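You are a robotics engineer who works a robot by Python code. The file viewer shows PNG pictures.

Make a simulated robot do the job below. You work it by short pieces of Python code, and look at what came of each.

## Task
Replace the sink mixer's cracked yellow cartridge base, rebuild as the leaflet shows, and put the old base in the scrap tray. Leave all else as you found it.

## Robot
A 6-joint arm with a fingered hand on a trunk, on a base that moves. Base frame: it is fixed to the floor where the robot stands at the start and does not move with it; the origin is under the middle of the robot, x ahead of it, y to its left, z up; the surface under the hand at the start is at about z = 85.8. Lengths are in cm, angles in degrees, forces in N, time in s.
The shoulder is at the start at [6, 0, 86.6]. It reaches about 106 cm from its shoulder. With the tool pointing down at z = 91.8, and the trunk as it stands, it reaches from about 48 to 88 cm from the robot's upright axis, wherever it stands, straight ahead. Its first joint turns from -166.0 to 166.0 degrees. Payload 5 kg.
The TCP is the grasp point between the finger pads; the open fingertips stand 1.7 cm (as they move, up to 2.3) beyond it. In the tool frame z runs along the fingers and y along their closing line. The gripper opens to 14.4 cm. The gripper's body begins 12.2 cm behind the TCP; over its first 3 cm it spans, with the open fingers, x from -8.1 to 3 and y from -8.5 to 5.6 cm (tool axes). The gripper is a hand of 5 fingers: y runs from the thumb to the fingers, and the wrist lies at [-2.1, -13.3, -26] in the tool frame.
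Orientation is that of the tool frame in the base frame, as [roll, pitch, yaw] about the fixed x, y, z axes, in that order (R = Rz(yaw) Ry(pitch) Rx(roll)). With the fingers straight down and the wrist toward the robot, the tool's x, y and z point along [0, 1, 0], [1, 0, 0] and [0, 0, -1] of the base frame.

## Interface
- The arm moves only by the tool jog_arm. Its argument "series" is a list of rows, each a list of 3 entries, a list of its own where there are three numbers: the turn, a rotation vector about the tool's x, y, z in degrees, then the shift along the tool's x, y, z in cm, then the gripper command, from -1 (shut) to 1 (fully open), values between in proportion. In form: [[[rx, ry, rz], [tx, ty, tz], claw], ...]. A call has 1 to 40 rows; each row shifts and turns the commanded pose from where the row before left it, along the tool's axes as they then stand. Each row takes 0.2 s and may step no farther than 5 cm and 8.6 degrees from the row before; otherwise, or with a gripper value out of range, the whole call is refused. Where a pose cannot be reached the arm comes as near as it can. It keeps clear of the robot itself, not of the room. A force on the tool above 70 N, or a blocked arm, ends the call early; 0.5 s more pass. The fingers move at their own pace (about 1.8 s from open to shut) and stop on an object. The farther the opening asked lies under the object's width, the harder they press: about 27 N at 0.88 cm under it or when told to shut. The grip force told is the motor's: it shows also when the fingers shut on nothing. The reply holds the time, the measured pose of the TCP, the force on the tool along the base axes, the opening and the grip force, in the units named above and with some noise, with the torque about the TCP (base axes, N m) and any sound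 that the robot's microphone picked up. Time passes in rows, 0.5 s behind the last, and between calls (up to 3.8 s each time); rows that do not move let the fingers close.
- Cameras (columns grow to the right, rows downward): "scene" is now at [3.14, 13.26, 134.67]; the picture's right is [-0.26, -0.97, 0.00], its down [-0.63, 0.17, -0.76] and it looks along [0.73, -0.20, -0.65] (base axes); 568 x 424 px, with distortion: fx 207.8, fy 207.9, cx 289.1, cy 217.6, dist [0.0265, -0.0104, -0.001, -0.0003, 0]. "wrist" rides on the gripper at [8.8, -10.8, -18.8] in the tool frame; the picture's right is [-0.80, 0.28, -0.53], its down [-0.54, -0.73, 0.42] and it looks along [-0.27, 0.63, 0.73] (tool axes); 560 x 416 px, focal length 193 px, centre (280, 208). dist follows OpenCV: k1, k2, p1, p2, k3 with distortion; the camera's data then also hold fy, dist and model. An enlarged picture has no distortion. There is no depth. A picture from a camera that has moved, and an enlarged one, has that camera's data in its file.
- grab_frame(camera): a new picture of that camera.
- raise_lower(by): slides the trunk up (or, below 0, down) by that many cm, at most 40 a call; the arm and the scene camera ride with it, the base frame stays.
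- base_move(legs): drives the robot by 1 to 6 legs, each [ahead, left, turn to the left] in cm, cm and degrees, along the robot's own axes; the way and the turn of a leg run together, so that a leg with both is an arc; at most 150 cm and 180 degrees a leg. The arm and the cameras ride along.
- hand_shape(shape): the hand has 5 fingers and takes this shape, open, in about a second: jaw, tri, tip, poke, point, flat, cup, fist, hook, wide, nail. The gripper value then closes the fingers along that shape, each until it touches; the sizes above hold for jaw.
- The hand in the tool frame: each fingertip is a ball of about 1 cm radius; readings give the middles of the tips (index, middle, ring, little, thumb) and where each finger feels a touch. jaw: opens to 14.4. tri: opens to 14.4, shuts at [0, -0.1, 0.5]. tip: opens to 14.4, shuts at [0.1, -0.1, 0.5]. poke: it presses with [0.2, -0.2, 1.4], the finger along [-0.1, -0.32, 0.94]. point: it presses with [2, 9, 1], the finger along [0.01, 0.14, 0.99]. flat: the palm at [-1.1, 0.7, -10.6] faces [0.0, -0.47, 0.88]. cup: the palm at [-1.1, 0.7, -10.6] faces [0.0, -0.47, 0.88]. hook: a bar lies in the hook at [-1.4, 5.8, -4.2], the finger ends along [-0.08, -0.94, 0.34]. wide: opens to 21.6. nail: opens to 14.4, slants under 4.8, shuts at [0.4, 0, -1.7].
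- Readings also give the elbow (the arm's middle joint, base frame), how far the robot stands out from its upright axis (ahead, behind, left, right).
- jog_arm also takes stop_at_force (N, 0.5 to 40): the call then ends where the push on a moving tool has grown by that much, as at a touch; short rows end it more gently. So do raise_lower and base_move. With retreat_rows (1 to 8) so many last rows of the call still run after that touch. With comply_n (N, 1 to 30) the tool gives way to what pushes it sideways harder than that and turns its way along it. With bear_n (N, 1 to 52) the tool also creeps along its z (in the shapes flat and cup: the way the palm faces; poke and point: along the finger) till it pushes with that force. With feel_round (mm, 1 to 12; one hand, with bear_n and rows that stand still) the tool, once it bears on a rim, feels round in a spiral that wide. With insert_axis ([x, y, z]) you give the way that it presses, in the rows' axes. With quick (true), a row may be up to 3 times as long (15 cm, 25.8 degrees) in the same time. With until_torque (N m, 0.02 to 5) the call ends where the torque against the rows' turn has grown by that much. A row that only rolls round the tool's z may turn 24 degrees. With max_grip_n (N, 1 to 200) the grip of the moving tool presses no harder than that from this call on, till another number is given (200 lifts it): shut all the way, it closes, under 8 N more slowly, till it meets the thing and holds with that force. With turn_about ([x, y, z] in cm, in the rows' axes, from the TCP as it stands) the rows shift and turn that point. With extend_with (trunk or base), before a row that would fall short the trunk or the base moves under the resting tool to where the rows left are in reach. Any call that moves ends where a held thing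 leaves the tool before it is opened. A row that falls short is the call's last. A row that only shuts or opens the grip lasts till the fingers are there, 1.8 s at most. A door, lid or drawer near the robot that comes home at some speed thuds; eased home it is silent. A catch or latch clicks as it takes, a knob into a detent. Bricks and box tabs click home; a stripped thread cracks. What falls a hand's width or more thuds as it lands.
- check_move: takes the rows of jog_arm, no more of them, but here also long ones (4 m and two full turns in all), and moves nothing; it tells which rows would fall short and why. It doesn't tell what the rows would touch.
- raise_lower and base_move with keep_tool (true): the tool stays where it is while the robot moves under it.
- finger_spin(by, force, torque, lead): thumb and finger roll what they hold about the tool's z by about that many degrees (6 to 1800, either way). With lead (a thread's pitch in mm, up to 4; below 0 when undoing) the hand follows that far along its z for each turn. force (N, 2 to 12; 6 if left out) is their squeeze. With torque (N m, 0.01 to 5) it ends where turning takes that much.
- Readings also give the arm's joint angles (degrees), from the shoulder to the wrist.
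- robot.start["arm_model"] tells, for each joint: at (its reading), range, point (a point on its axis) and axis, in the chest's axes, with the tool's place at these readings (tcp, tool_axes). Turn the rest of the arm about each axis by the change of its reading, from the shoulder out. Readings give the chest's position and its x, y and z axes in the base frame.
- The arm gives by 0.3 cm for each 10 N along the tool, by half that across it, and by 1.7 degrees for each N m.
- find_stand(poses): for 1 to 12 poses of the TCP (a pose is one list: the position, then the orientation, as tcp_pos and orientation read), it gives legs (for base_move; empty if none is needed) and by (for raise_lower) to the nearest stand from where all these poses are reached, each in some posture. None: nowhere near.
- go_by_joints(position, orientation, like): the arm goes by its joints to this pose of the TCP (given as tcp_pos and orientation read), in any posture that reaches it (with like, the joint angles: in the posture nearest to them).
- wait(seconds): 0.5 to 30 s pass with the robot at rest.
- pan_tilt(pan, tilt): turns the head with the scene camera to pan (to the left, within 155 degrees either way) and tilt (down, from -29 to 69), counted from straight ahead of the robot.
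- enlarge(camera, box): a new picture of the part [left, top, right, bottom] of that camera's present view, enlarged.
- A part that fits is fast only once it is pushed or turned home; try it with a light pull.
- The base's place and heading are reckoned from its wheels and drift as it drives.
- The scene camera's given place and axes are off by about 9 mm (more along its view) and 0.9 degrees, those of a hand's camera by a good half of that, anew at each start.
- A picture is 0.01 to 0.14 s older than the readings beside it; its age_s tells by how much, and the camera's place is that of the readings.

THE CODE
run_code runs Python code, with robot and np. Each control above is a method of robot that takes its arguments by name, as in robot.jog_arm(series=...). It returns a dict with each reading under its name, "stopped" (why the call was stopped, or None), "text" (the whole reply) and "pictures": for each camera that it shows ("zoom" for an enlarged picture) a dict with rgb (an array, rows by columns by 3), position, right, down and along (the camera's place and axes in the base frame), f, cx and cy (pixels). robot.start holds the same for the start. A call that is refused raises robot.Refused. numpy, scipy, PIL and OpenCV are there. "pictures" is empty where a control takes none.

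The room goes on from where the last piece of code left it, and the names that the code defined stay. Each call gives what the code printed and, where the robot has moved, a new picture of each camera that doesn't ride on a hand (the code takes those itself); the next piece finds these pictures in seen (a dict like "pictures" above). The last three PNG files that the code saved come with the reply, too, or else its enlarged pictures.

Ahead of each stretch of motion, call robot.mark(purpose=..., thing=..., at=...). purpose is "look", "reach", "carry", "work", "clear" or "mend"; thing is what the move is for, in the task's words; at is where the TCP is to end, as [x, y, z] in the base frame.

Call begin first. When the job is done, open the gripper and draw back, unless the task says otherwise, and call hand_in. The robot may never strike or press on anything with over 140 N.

Request:
begin()

```text
The code runs in /workdir/runs/start0.
clock: 0.0
tcp_pos: [49.16, 22.22, 106.61]
orientation: [180.0, 0.0, 90.0]
ft_force: [0.4, 0.4, 0.0]
moment: [-0.01, 0.02, -0.02]
grip_width: 14.37
grip_force: 0.1
shape: jaw
fingertips: [[0.88, 8.1, 0.5], [-1.64, 8.17, 0.6], [-3.9, 8.22, -0.05], [-6.09, 8.04, -2.6], [-0.02, -8.29, 0.28]]
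joint angles: [-33.9, -12.7, 0.0, 93.0, -44.5, 81.8, 12.6]
elbow: [2.67, -2.12, 122.45]
trunk travel left (down, up): [-27.5, 31.5]
robot x, y, heading: [0.24, -0.16, 0.2]
stands out: [59.9, 31.9, 32.7, 31.9]
chest position: [-0.01, 0.08, 86.7]
chest axes: [[1.0, 0.0, -0.0003], [0.0, 1.0, -0.0008], [0.0003, 0.0008, 1.0]]
head pan, tilt: [-15.0, 40.8]
at 0 s; pictures: scene
```

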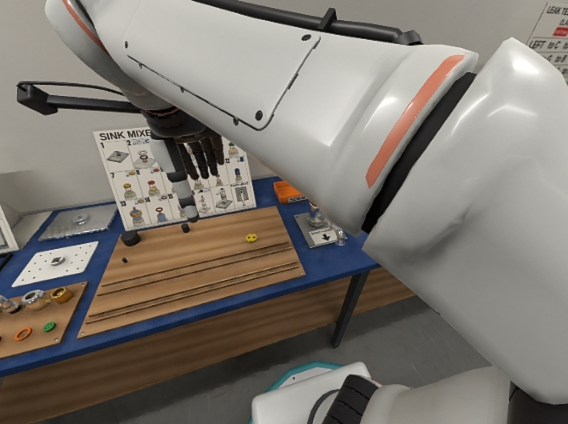

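```python
import json
from PIL import Image
for k,v in robot.start.items():
    if k!='pictures': print(k, v)
for k,p in robot.start['pictures'].items():
    print(k,{a:b for a,b in p.items() if a!='rgb'})
r=robot.grab_frame(camera='wrist')
print({a:b for a,b in r['pictures']['wrist'].items() if a!='rgb'})
Image.fromarray(r['pictures']['wrist']['rgb']).resize((1120,832),Image.LANCZOS).save('w.png')
z=robot.enlarge(camera='scene',box=[85,115,265,245])
print({a:b for a,b in z['pictures']['zoom'].items() if a!='rgb'}, z['pictures']['zoom']['rgb'].shape)
Image.fromarray(z['pictures']['zoom']['rgb']).save('z1.png')
z=robot.enlarge(camera='scene',box=[250,160,370,260])
Image.fromarray(z['pictures']['zoom']['rgb']).save('z2.png')
```

```text
stopped None
text clock: 0.0
tcp_pos: [49.16, 22.22, 106.61]
orientation: [180.0, 0.0, 90.0]
ft_force: [0.4, 0.4, 0.0]
moment: [-0.01, 0.02, -0.02]
grip_width: 14.37
grip_force: 0.1
shape: jaw
fingertips: [[0.88, 8.1, 0.5], [-1.64, 8.17, 0.6], [-3.9, 8.22, -0.05], [-6.09, 8.04, -2.6], [-0.02, -8.29, 0.28]]
joint angles: [-33.9, -12.7, 0.0, 93.0, -44.5, 81.8, 12.6]
elbow: [2.67, -2.12, 122.45]
trunk travel left (down, up): [-27.5, 31.5]
robot x, y, heading: [0.24, -0.16, 0.2]
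stands out: [59.9, 31.9, 32.7, 31.9]
chest position: [-0.01, 0.08, 86.7]
chest axes: [[1.0, 0.0, -0.0003], [0.0, 1.0, -0.0008], [0.0003, 0.0008, 1.0]]
head pan, tilt: [-15.0, 40.8]
clock 0.0
tcp_pos [49.16, 22.22, 106.61]
orientation [180.0, 0.0, 90.0]
ft_force [0.4, 0.4, 0.0]
moment [-0.01, 0.02, -0.02]
grip_width 14.37
grip_force 0.1
shape jaw
fingertips [[0.88, 8.1, 0.5], [-1.64, 8.17, 0.6], [-3.9, 8.22, -0.05], [-6.09, 8.04, -2.6], [-0.02, -8.29, 0.28]]
joint angles [-33.9, -12.7, 0.0, 93.0, -44.5, 81.8, 12.6]
elbow [2.67, -2.12, 122.45]
trunk travel left (down, up) [-27.5, 31.5]
robot x, y, heading [0.24, -0.16, 0.2]
stands out [59.9, 31.9, 32.7, 31.9]
chest position [-0.01, 0.08, 86.7]
chest axes [[1.0, 0.0, -0.0003], [0.0, 1.0, -0.0008], [0.0003, 0.0008, 1.0]]
head pan, tilt [-15.0, 40.8]
arm_model {'at': [-33.88, -12.7, 0.0, 92.97, -44.46, 81.78, 12.62], 'range': [[-164.0, 164.0], [-84.0, 118.0], [0.0, 0.0], [2.0, 147.0], [-164.0, 164.0], [-164.0, 164.0], [-172.0, 172.0]], 'point': [[5.98, -0.06, -17.14], [5.97, -0.07, 0.03], [4.03, -1.38, 10.38], [2.67, -2.31, 35.39], [12.87, 4.53, 41.48], [35.69, 19.86, 46.21], [39.9, 19.86, 40.62]], 'axis': [[0.0003, 0.0008, -1.0], [-0.5575, 0.8302, 0.0005], [0.0, 0.0, 0.0], [-0.5575, 0.8302, 0.0005], [0.8182, 0.5493, 0.1697], [0.15, 0.8455, -0.5125], [0.602, 0.0008, -0.7985]], 'slides': [False, False, False, False, False, False, False], 'tcp': [49.03, 22.01, 20.2], 'tool_axes': [[0.0, 1.0, 0.0009], [1.0, 0.0, 0.0002], [0.0002, 0.0009, -1.0]]}
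scene {'position': array([  3.14,  13.26, 134.67]), 'right': array([-2.584e-01, -9.660e-01,  9.000e-04]), 'down': array([-0.6317,  0.1683, -0.7567]), 'along': array([ 0.7309, -0.1961, -0.6537]), 'f': 207.8, 'cx': 289.1, 'cy': 217.6, 'fy': 207.9, 'dist': array([ 0.0265, -0.0104, -0.001 , -0.0003,  0.    ]), 'model': 'radial', 'age_s': 0.043}
wrist {'position': array([ 38.38,  30.85, 125.55]), 'right': array([ 0.283 , -0.7959,  0.5353]), 'down': array([-0.7257, -0.5426, -0.4231]), 'along': array([ 0.6272, -0.2687, -0.731 ]), 'f': 192.7, 'cx': 280.0, 'cy': 208.0, 'age_s': 0.034}
{'position': array([ 38.38,  30.85, 125.55]), 'right': array([ 0.283 , -0.7959,  0.5353]), 'down': array([-0.7257, -0.5426, -0.4231]), 'along': array([ 0.6272, -0.2687, -0.731 ]), 'f': 192.7, 'cx': 280.0, 'cy': 208.0, 'age_s': 0.034}
{'position': array([  3.14,  13.26, 134.67]), 'right': array([-2.584e-01, -9.660e-01,  9.000e-04]), 'down': array([-0.6317,  0.1683, -0.7567]), 'along': array([ 0.7309, -0.1961, -0.6537]), 'f': 667.2, 'cx': 644.7, 'cy': 329.9, 'age_s': 0.043} (421, 568, 3)
at 0 s; pictures: w.png, z1.png, z2.png
```

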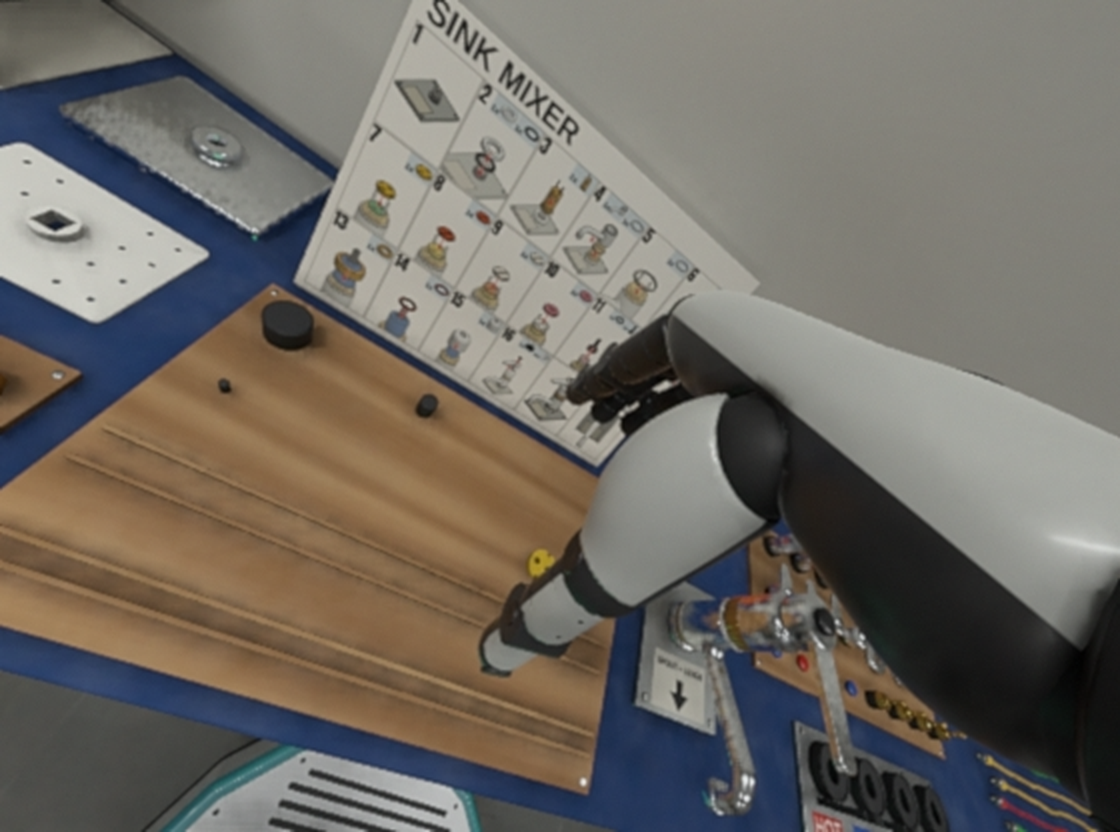

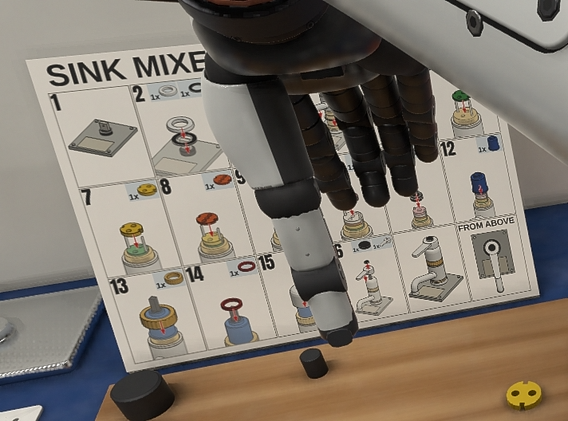

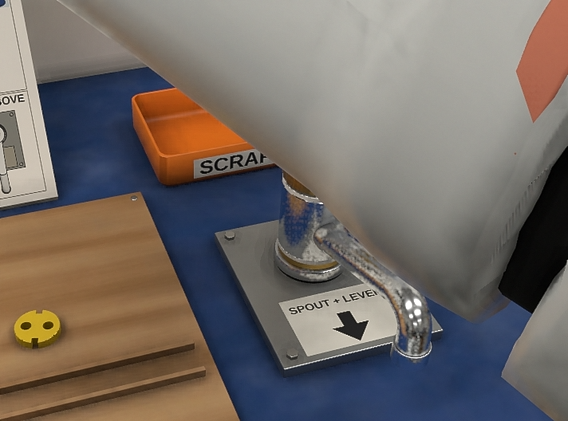

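```python
def zoom(cam,box,name=None,scale=1):
    z=robot.enlarge(camera=cam,box=list(box))['pictures']['zoom']
    if name:
        im=Image.fromarray(z['rgb'])
        if scale!=1: im=im.resize((int(im.width*scale),int(im.height*scale)),Image.LANCZOS)
        im.save(name)
    return z
z=zoom('wrist',[180,0,300,90],'a.png',2)
z=zoom('wrist',[150,60,270,150],'b.png',2)
z=zoom('wrist',[150,110,270,200],'c.png',2)
```

```text
at 0 s; pictures: a.png, b.png, c.png
```

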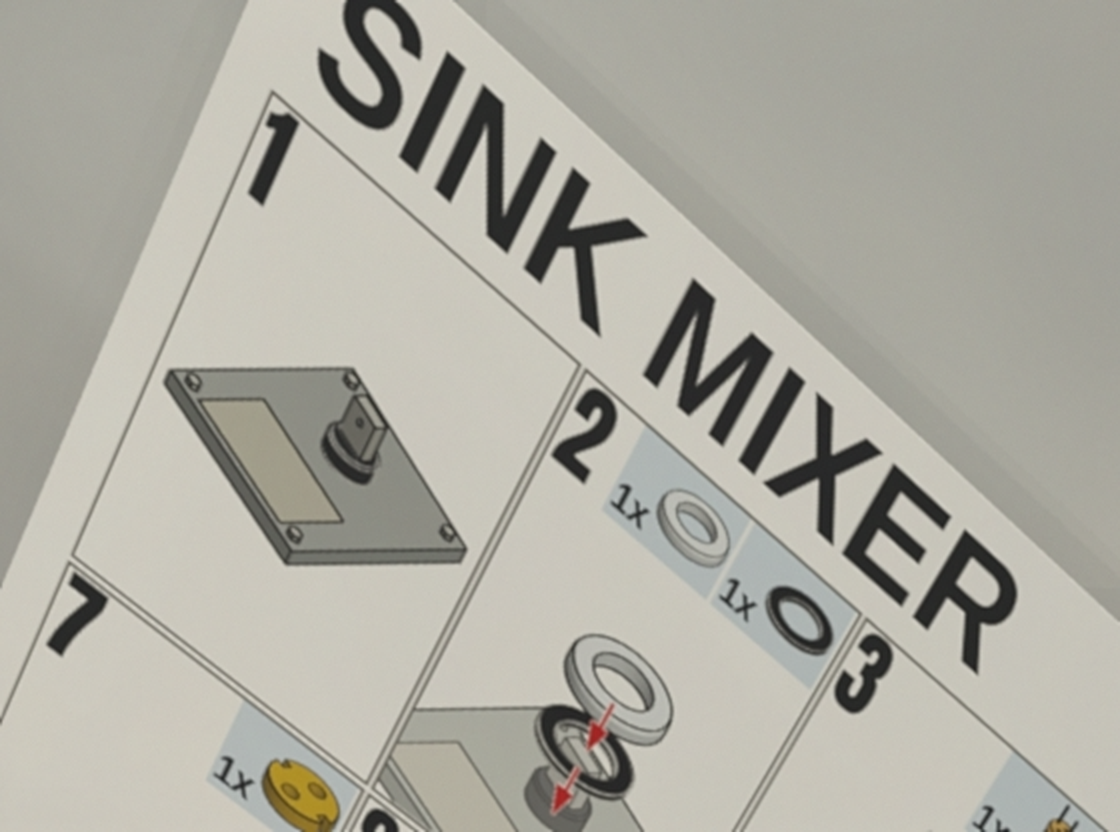

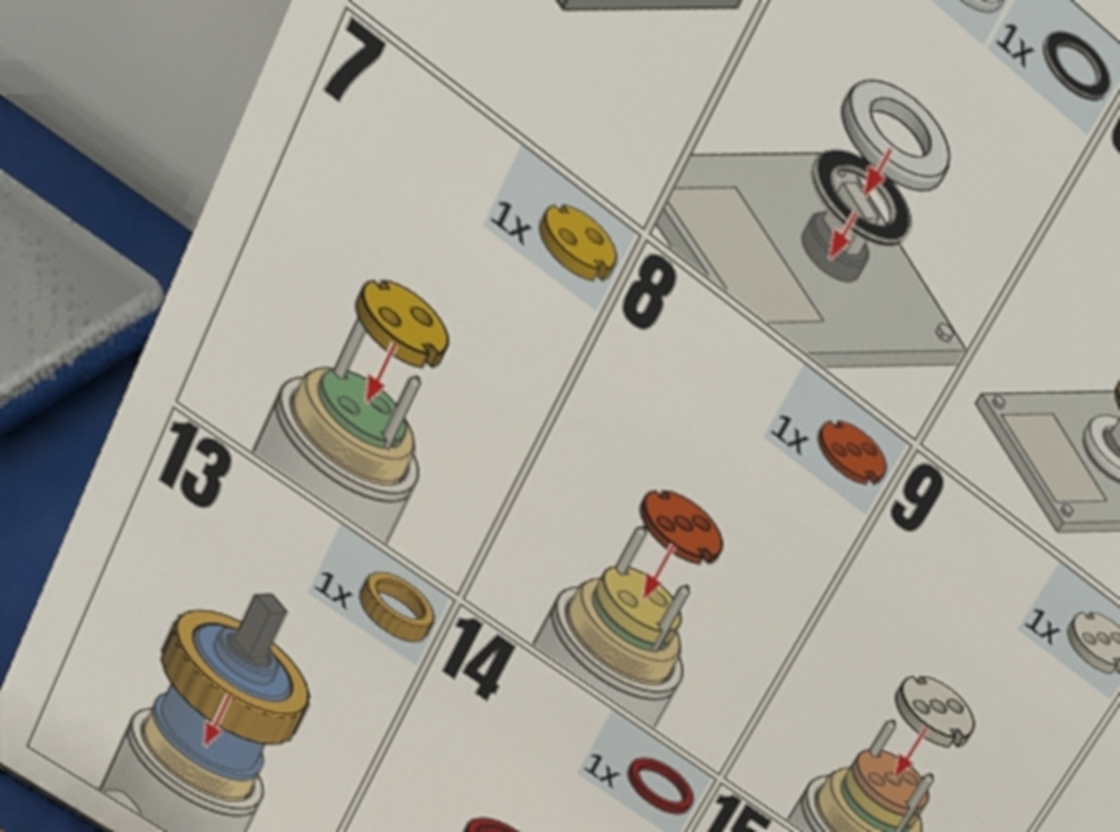

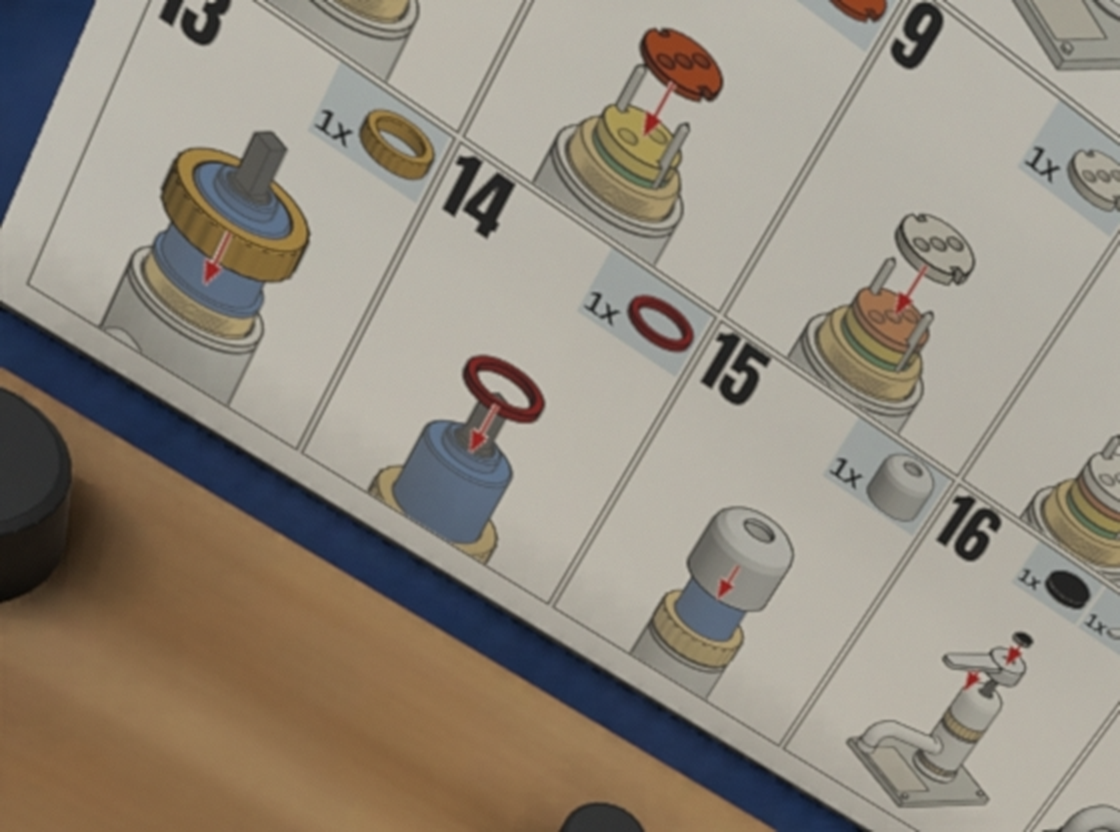

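```python
z=zoom('wrist',[245,70,345,150],'a.png',2)
z=zoom('wrist',[230,120,330,200],'b.png',2)
z=zoom('wrist',[230,160,330,240],'c.png',2)
```

```text
at 0 s; pictures: a.png, b.png, c.png
```

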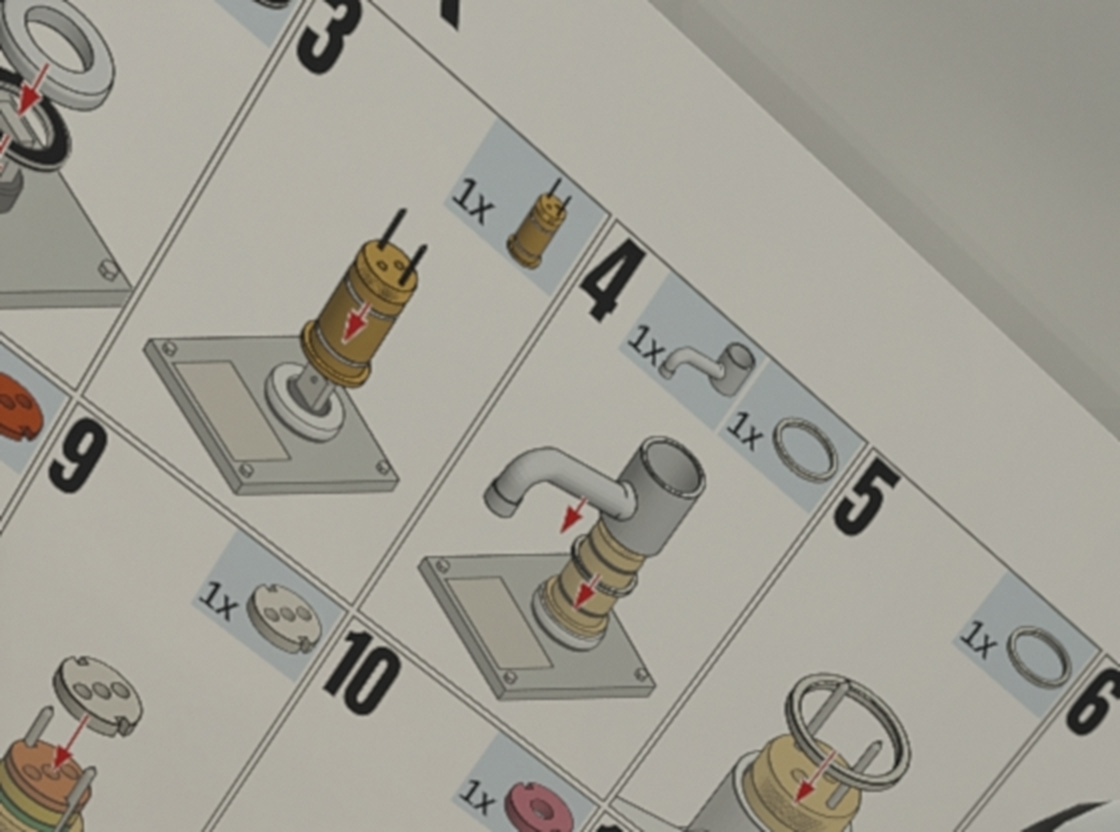

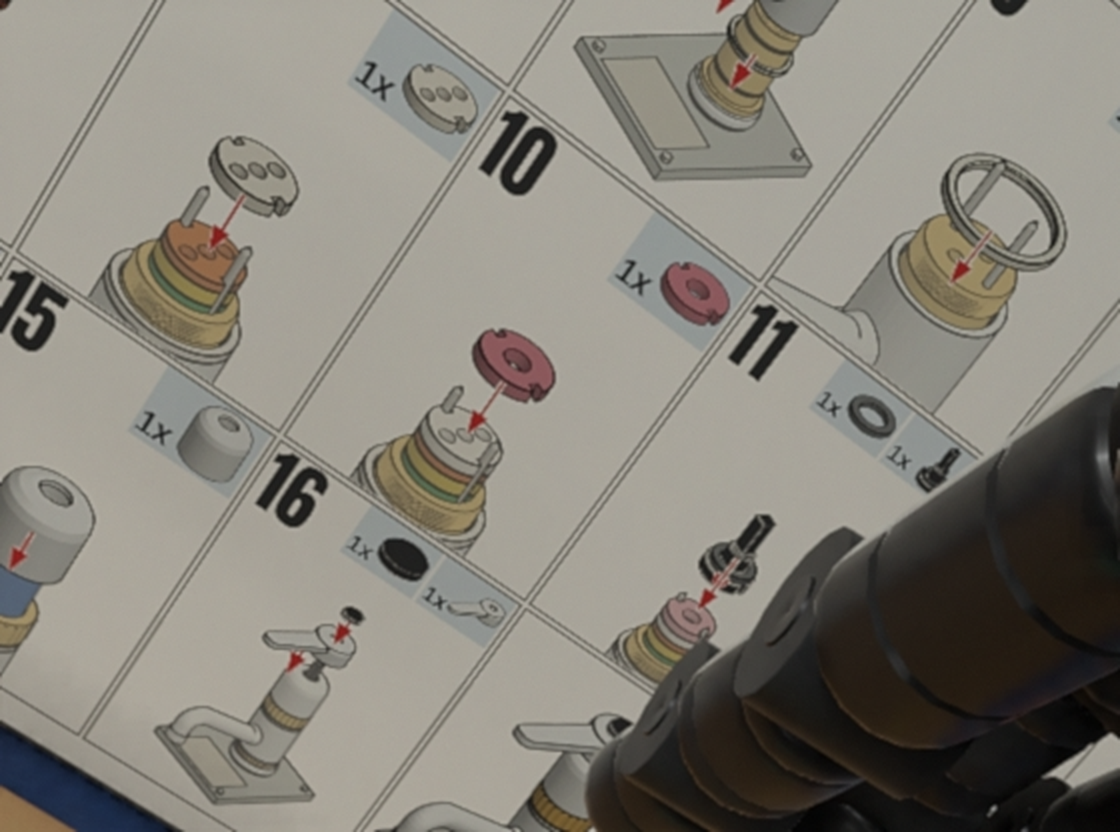

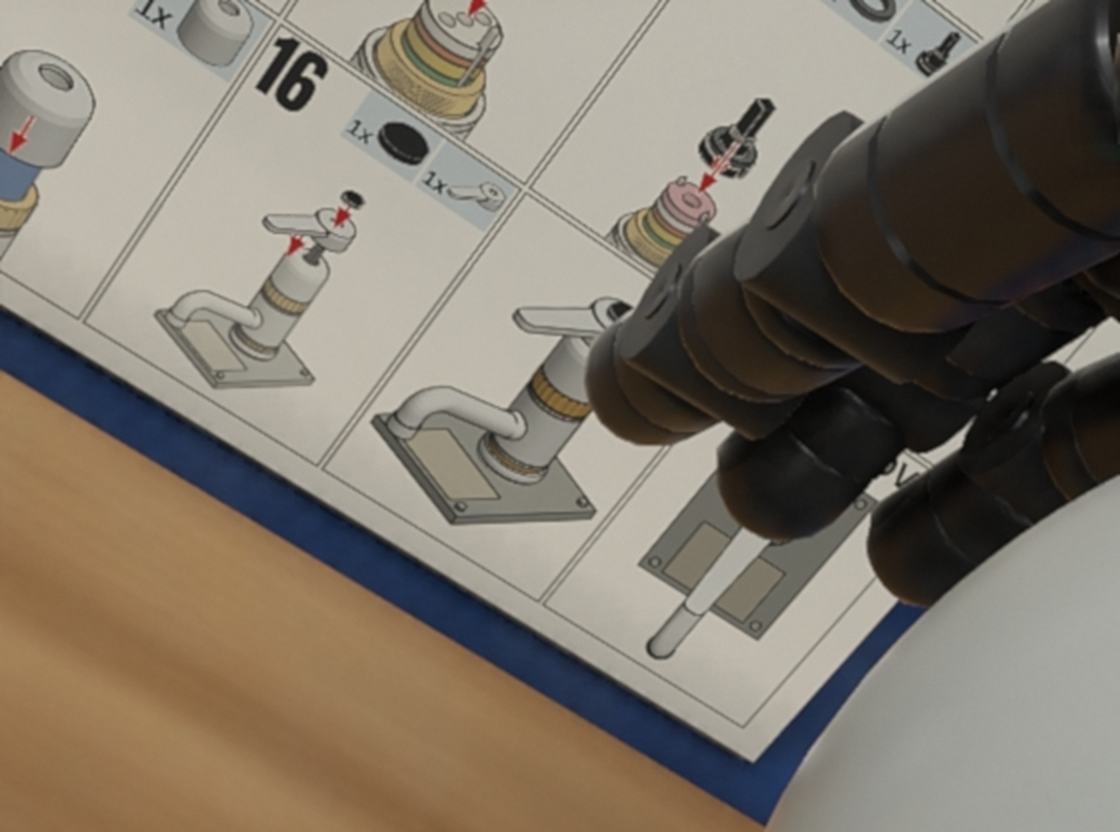

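```python
z=zoom('wrist',[310,270,450,420-5],'a.png',2)
z=zoom('scene',[185,135,265,215],'b.png',2)
z=zoom('wrist',[330,275,430,350],'c.png',2)
```

```text
at 0 s; pictures: a.png, b.png, c.png
```

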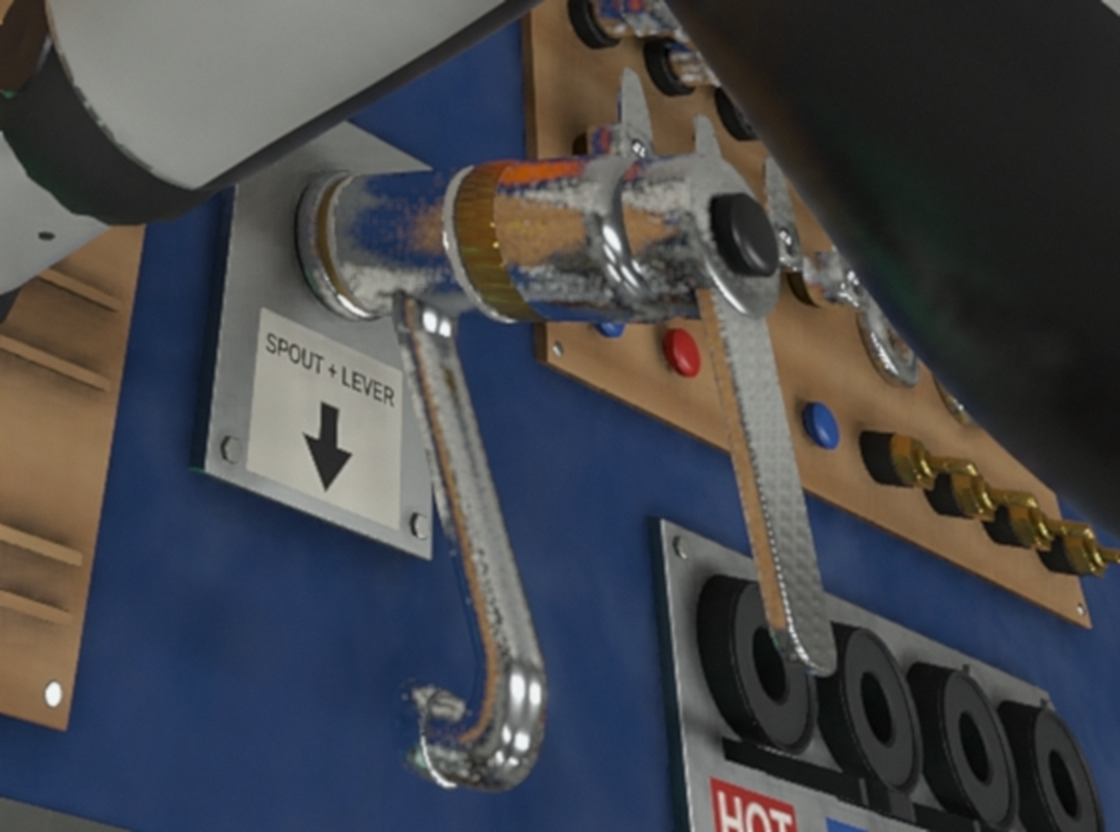

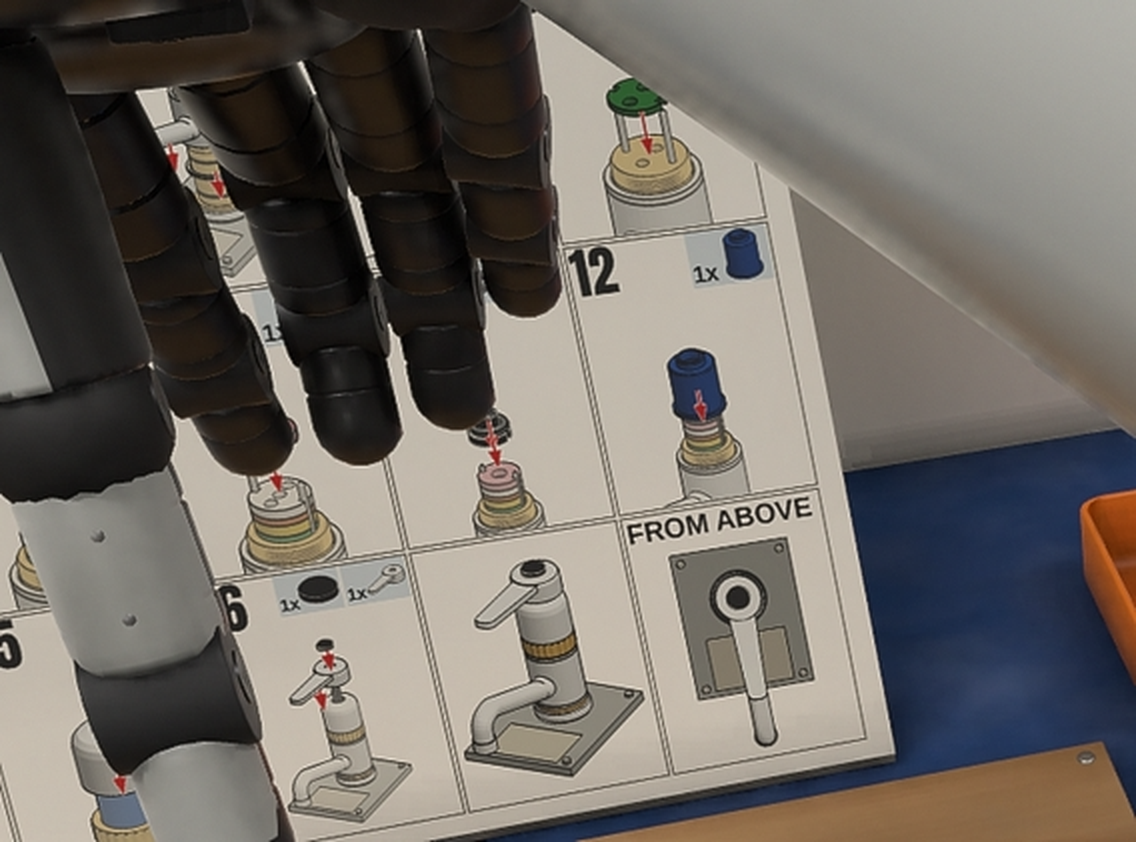

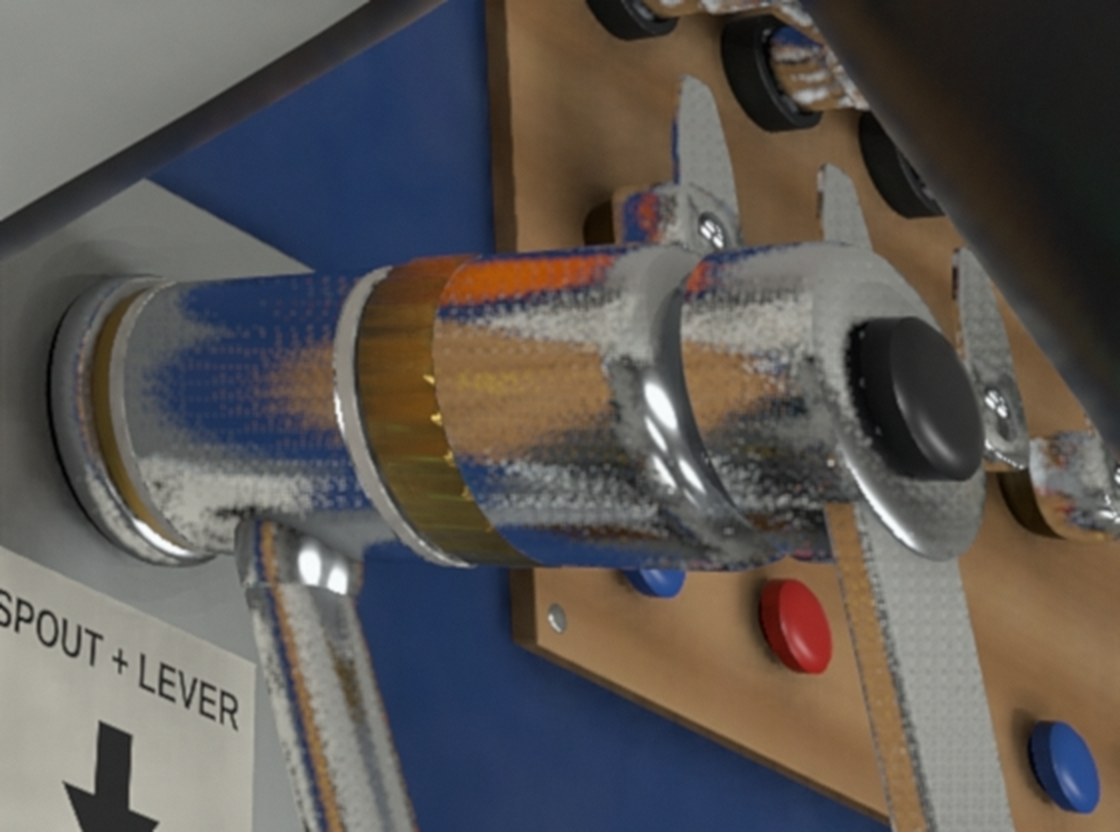

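```python
import cv2
from scipy.spatial.transform import Rotation as Rot
from PIL import ImageDraw
np.set_printoptions(precision=2,suppress=True,linewidth=150)
def ray(p,u,v):
    if 'dist' in p and p.get('dist') is not None:
        K=np.array([[p['f'],0,p['cx']],[0,p.get('fy',p['f']),p['cy']],[0,0,1]])
        x,y=cv2.undistortPoints(np.array([[[u,v]]],float),K,np.array(p['dist'],float))[0,0]
    else:
        x=(u-p['cx'])/p['f'];y=(v-p['cy'])/p['f']
    d=np.array(p['along'])+x*np.array(p['right'])+y*np.array(p['down'])
    return np.array(p['position'],float),d/np.linalg.norm(d)
def onz(p,u,v,z):
    o,d=ray(p,u,v); return o+d*(z-o[2])/d[2]
def proj(p,P):
    P=np.atleast_2d(P).astype(float)-p['position']
    c=np.stack([P@p['right'],P@p['down'],P@p['along']],1)
    if 'dist' in p and p.get('dist') is not None:
        K=np.array([[p['f'],0,p['cx']],[0,p.get('fy',p['f']),p['cy']],[0,0,1]])
        return cv2.projectPoints(c,np.zeros(3),np.zeros(3),K,np.array(p['dist'],float))[0][:,0]
    return np.stack([p['cx']+p['f']*c[:,0]/c[:,2],p['cy']+p['f']*c[:,1]/c[:,2]],1)
def tri(*rays):
    A=np.zeros((3,3));b=np.zeros(3)
    for o,d in rays:
        M=np.eye(3)-np.outer(d,d);A+=M;b+=M@o
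    X=np.linalg.solve(A,b)
    return X,[float(np.linalg.norm(np.cross(X-o,d))) for o,d in rays]
S0=robot.start['pictures']['scene'];W0=r['pictures']['wrist']
zs=zoom('scene',[250,160,370,260]); zw=zoom('wrist',[310,270,450,415])
# plate screws
print('screw FL',tri(ray(zs,292,354),ray(zw,231/2,448/2)))
print('board FR', onz(S0,303,274,85.8), onz(W0,583/2,781/2,85.8), tri(ray(S0,303,273),ray(W0,583/2,781/2)))
print('yellow',tri(ray(zs,38,326),ray(W0,541/2,562/2)))
print('puck',tri(ray(S0,130,236),ray(W0,288/2,319/2)))
print('peg',tri(ray(S0,184.5,227),ray(W0,428/2,402/2)))
print('smallpeg',tri(ray(S0,124.5,259),ray(W0,224/2,383/2)))
for n,uv in dict(plBL=(215,233),plFL=(285,368),plFR=(443,335),body=(309,265),trayFL=(165,185),trayBL=(137,135)).items(): print(n,onz(zs,*uv,85.8))
z=zoom('scene',[70,195,200,345],'a.png',2)
z=zoom('scene',[190,195,320,300],'b.png',2)
z=zoom('wrist',[240,255,300,305],'c.png',2)
```

```text
screw FL (array([45.29, -5.92, 84.55]), [0.5386796003681241, 0.5386796003681088])
board FR [34.01  1.02 85.8 ] [36.82  0.85 85.8 ] (array([36.39, -0.23, 83.42]), [0.6702960232744558, 0.6702960232744565])
yellow (array([52.77, 12.36, 85.17]), [0.705149775863206, 0.7051497758631999])
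puck (array([61.42, 48.57, 86.81]), [1.235692748509161, 1.2356927485091613])
peg (array([61.11, 32.71, 87.53]), [1.1151551761063774, 1.1151551761063958])
smallpeg (array([53.25, 48.44, 85.21]), [1.2791158256742707, 1.2791158256742674])
plBL [58.56 -3.3  85.8 ]
plFL [42.54 -4.05 85.8 ]
plFR [ 42.56 -16.74  85.8 ]
body [52.61 -9.69 85.8 ]
trayFL [66.34 -0.72 85.8 ]
trayBL [75.04  0.05 85.8 ]
at 0 s; pictures: a.png, b.png, c.png
```

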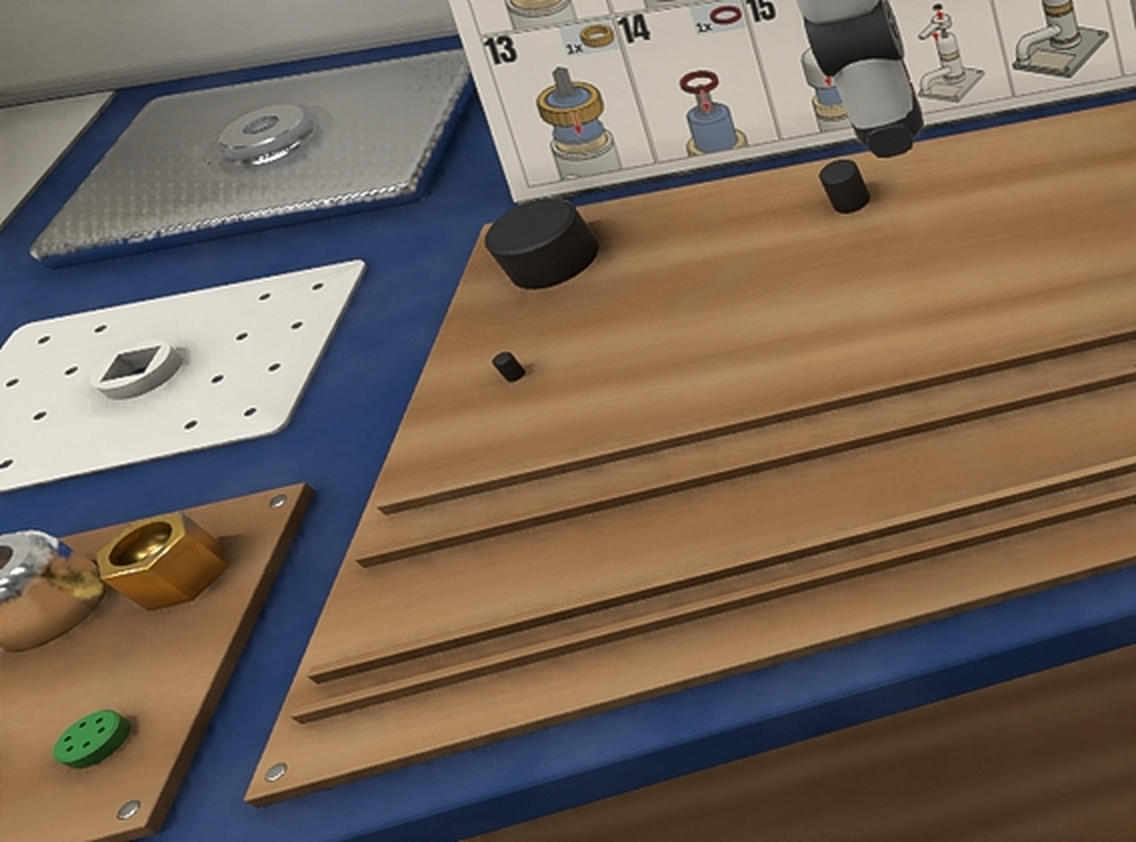

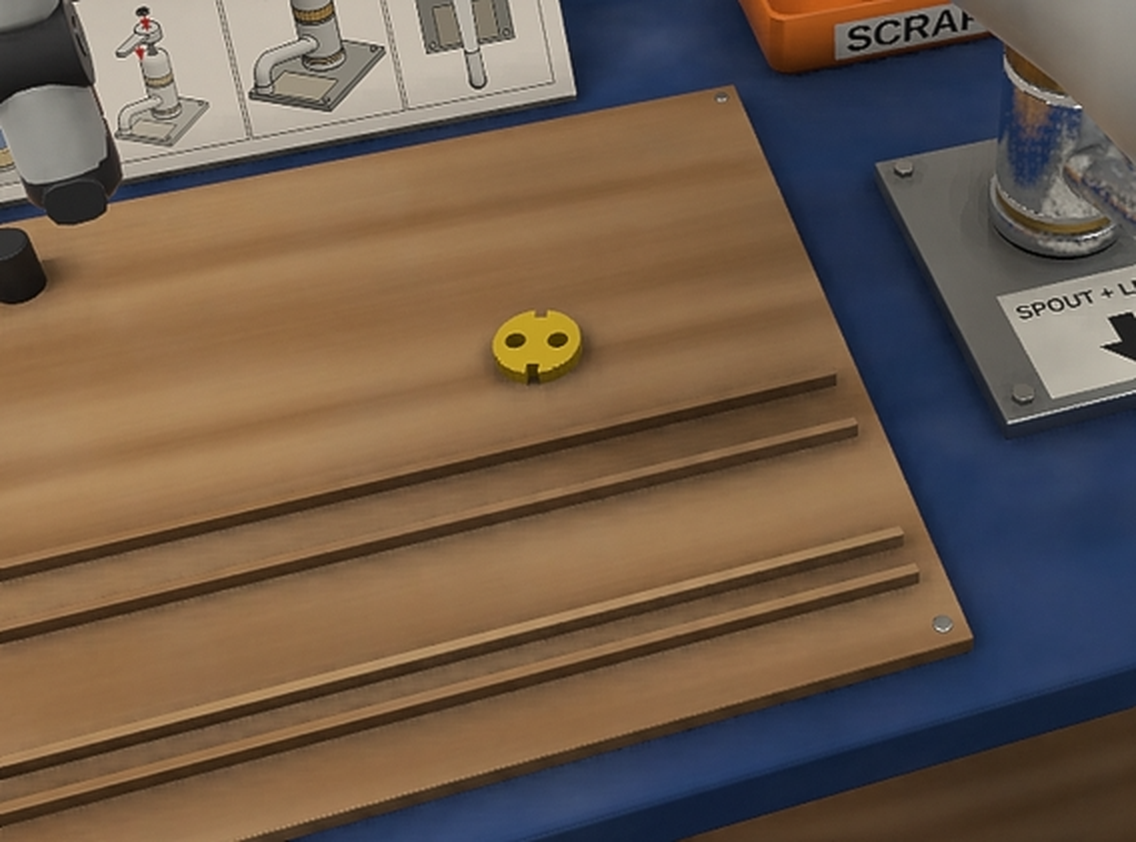

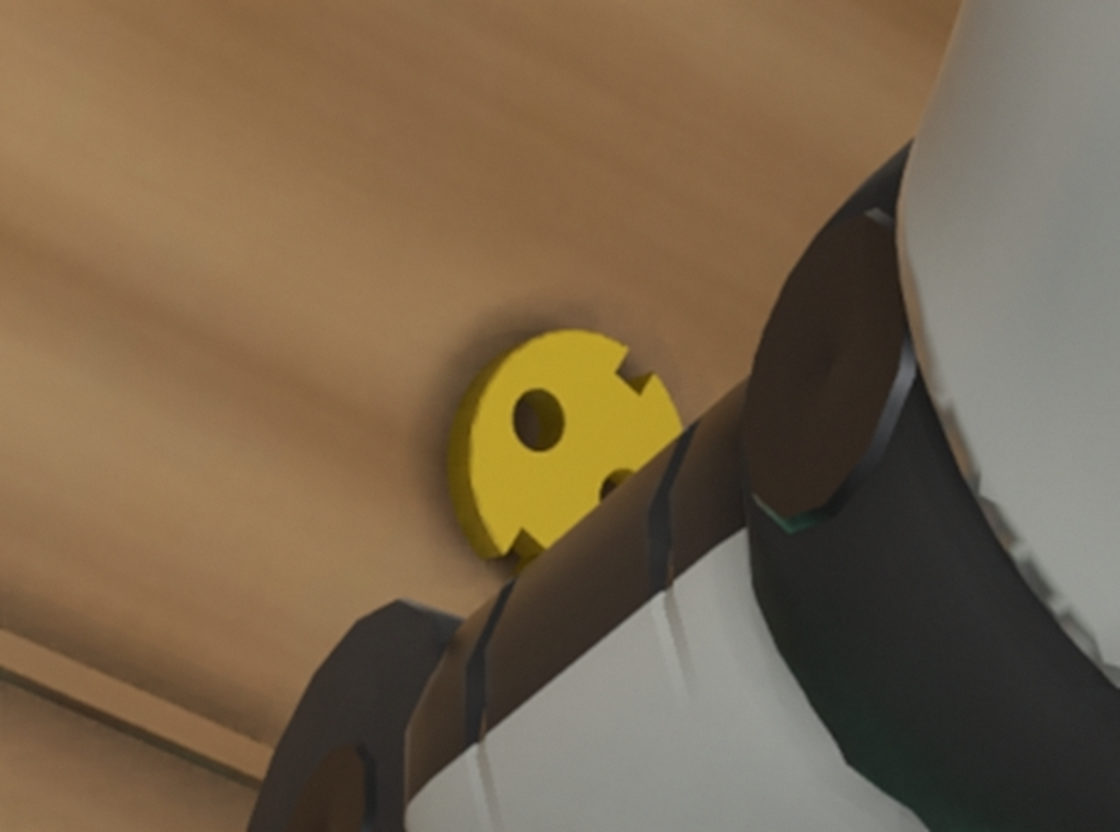

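```python
import time, pickle
t=time.time()
for i in range(4):
    g=robot.grab_frame(camera='wrist')
    p=g['pictures']['wrist']
    print(p['position'],p['along'].round(4).tolist(),[k for k in g.keys()] if i==0 else '')
print(g['text'])
print(time.time()-t)
t=time.time()
z=robot.enlarge(camera='wrist',box=[0,0,140,104]); print(z['text']); p=z['pictures']['zoom']; print({a:b for a,b in p.items() if a!='rgb'},p['rgb'].shape,time.time()-t)
z=robot.enlarge(camera='wrist',box=[140,104,280,208]); p=z['pictures']['zoom']; print({a:b for a,b in p.items() if a!='rgb'},p['rgb'].shape,time.time()-t)
print([m for m in dir(robot) if not m.startswith('_')])
```

```text
[ 38.38  30.85 125.55] [0.6272, -0.2687, -0.731] ['stopped', 'text', 'taken', 'pictures']
[ 38.38  30.85 125.55] [0.6272, -0.2687, -0.731] 
[ 38.38  30.85 125.55] [0.6272, -0.2687, -0.731] 
[ 38.38  30.85 125.55] [0.6272, -0.2687, -0.731] 
taken
2.916308879852295
4.00 times; it has an f, cx and cy of its own
{'position': array([ 38.38,  30.85, 125.55]), 'right': array([ 0.28, -0.8 ,  0.54]), 'down': array([-0.73, -0.54, -0.42]), 'along': array([ 0.63, -0.27, -0.73]), 'f': 770.7, 'cx': 1120.0, 'cy': 832.0, 'age_s': 0.034} (416, 560, 3) 0.520843505859375
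{'position': array([ 38.38,  30.85, 125.55]), 'right': array([ 0.28, -0.8 ,  0.54]), 'down': array([-0.73, -0.54, -0.42]), 'along': array([ 0.63, -0.27, -0.73]), 'f': 770.7, 'cx': 560.0, 'cy': 416.0, 'age_s': 0.034} (416, 560, 3) 1.292146921157837
['Refused', 'start']
at 0 s; pictures: 023_zoom.png, 024_zoom.png
```

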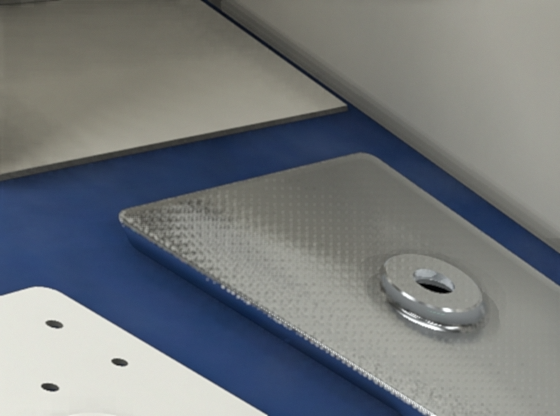

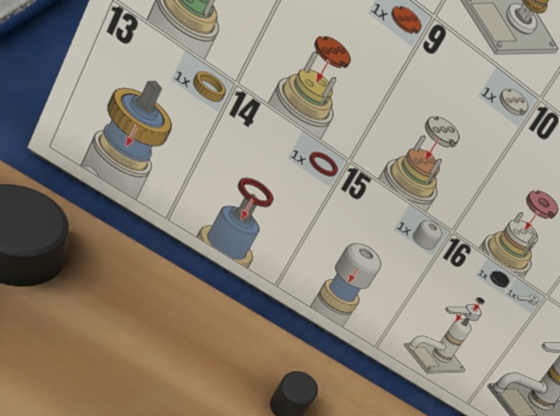

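```python
VIEWS={}
LAST=robot.start
def comp(cam,name,n=4):
    W,H=(560,416) if cam=='wrist' else (568,424)
    tw,th=W//n,H//n
    big=np.zeros((H*n,W*n,3),np.uint8); P=None; info=[]
    for j in range(n):
        for i in range(n):
            p=robot.enlarge(camera=cam,box=[i*tw,j*th,(i+1)*tw,(j+1)*th])['pictures']['zoom']
            info.append((p['f'],p['cx']+i*W,p['cy']+j*H,p['rgb'].shape))
            h,w=p['rgb'].shape[:2]
            big[j*H:j*H+h,i*W:i*W+w]=p['rgb'][:H,:W]
            if P is None: P={k:v for k,v in p.items() if k!='rgb'}
    P['rgb']=big; P['cam']=cam; P['tcp']=np.array(LAST['tcp_pos']); P['ori']=np.array(LAST['orientation']); P['read']={k:v for k,v in LAST.items() if k not in('pictures','text')}
    P['info']=info
    VIEWS[name]=P
    return P
def show(P,name,box=None,w=1120):
    im=Image.fromarray(P['rgb'])
    if box: im=im.crop(box)
    im=im.resize((w,int(im.height*w/im.width)),Image.LANCZOS); im.save(name)
w0=comp('wrist','w0'); print(set((a,round(b,1),round(c,1),d) for a,b,c,d in w0['info']))
s0=comp('scene','s0'); print(set((a,round(b,1),round(c,1),d) for a,b,c,d in s0['info']))
show(w0,'a.png',w=1680); show(s0,'b.png',w=1704)
```

```text
{(770.7, 1120.0, 832.0, (416, 560, 3))}
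{(829.3, 1159.4, 870.3, (421, 568, 3)), (838.0, 1154.6, 871.7, (421, 568, 3)), (829.3, 1152.3, 870.3, (421, 568, 3)), (835.3, 1161.8, 865.7, (421, 568, 3)), (795.8, 1189.7, 840.1, (421, 568, 3)), (788.6, 1114.5, 835.6, (421, 568, 3)), (832.1, 1153.3, 867.0, (421, 568, 3)), (842.8, 1156.3, 865.9, (421, 568, 3)), (844.2, 1155.9, 866.6, (421, 568, 3)), (832.1, 1158.6, 867.0, (421, 568, 3)), (830.7, 1146.4, 869.7, (421, 568, 3)), (831.3, 1164.3, 869.8, (421, 568, 3)), (786.2, 1113.3, 897.4, (421, 568, 3)), (838.8, 1157.0, 871.0, (421, 568, 3)), (792.8, 1191.4, 893.9, (421, 568, 3)), (834.7, 1149.1, 865.7, (421, 568, 3))}
at 0 s; pictures: a.png, b.png
```

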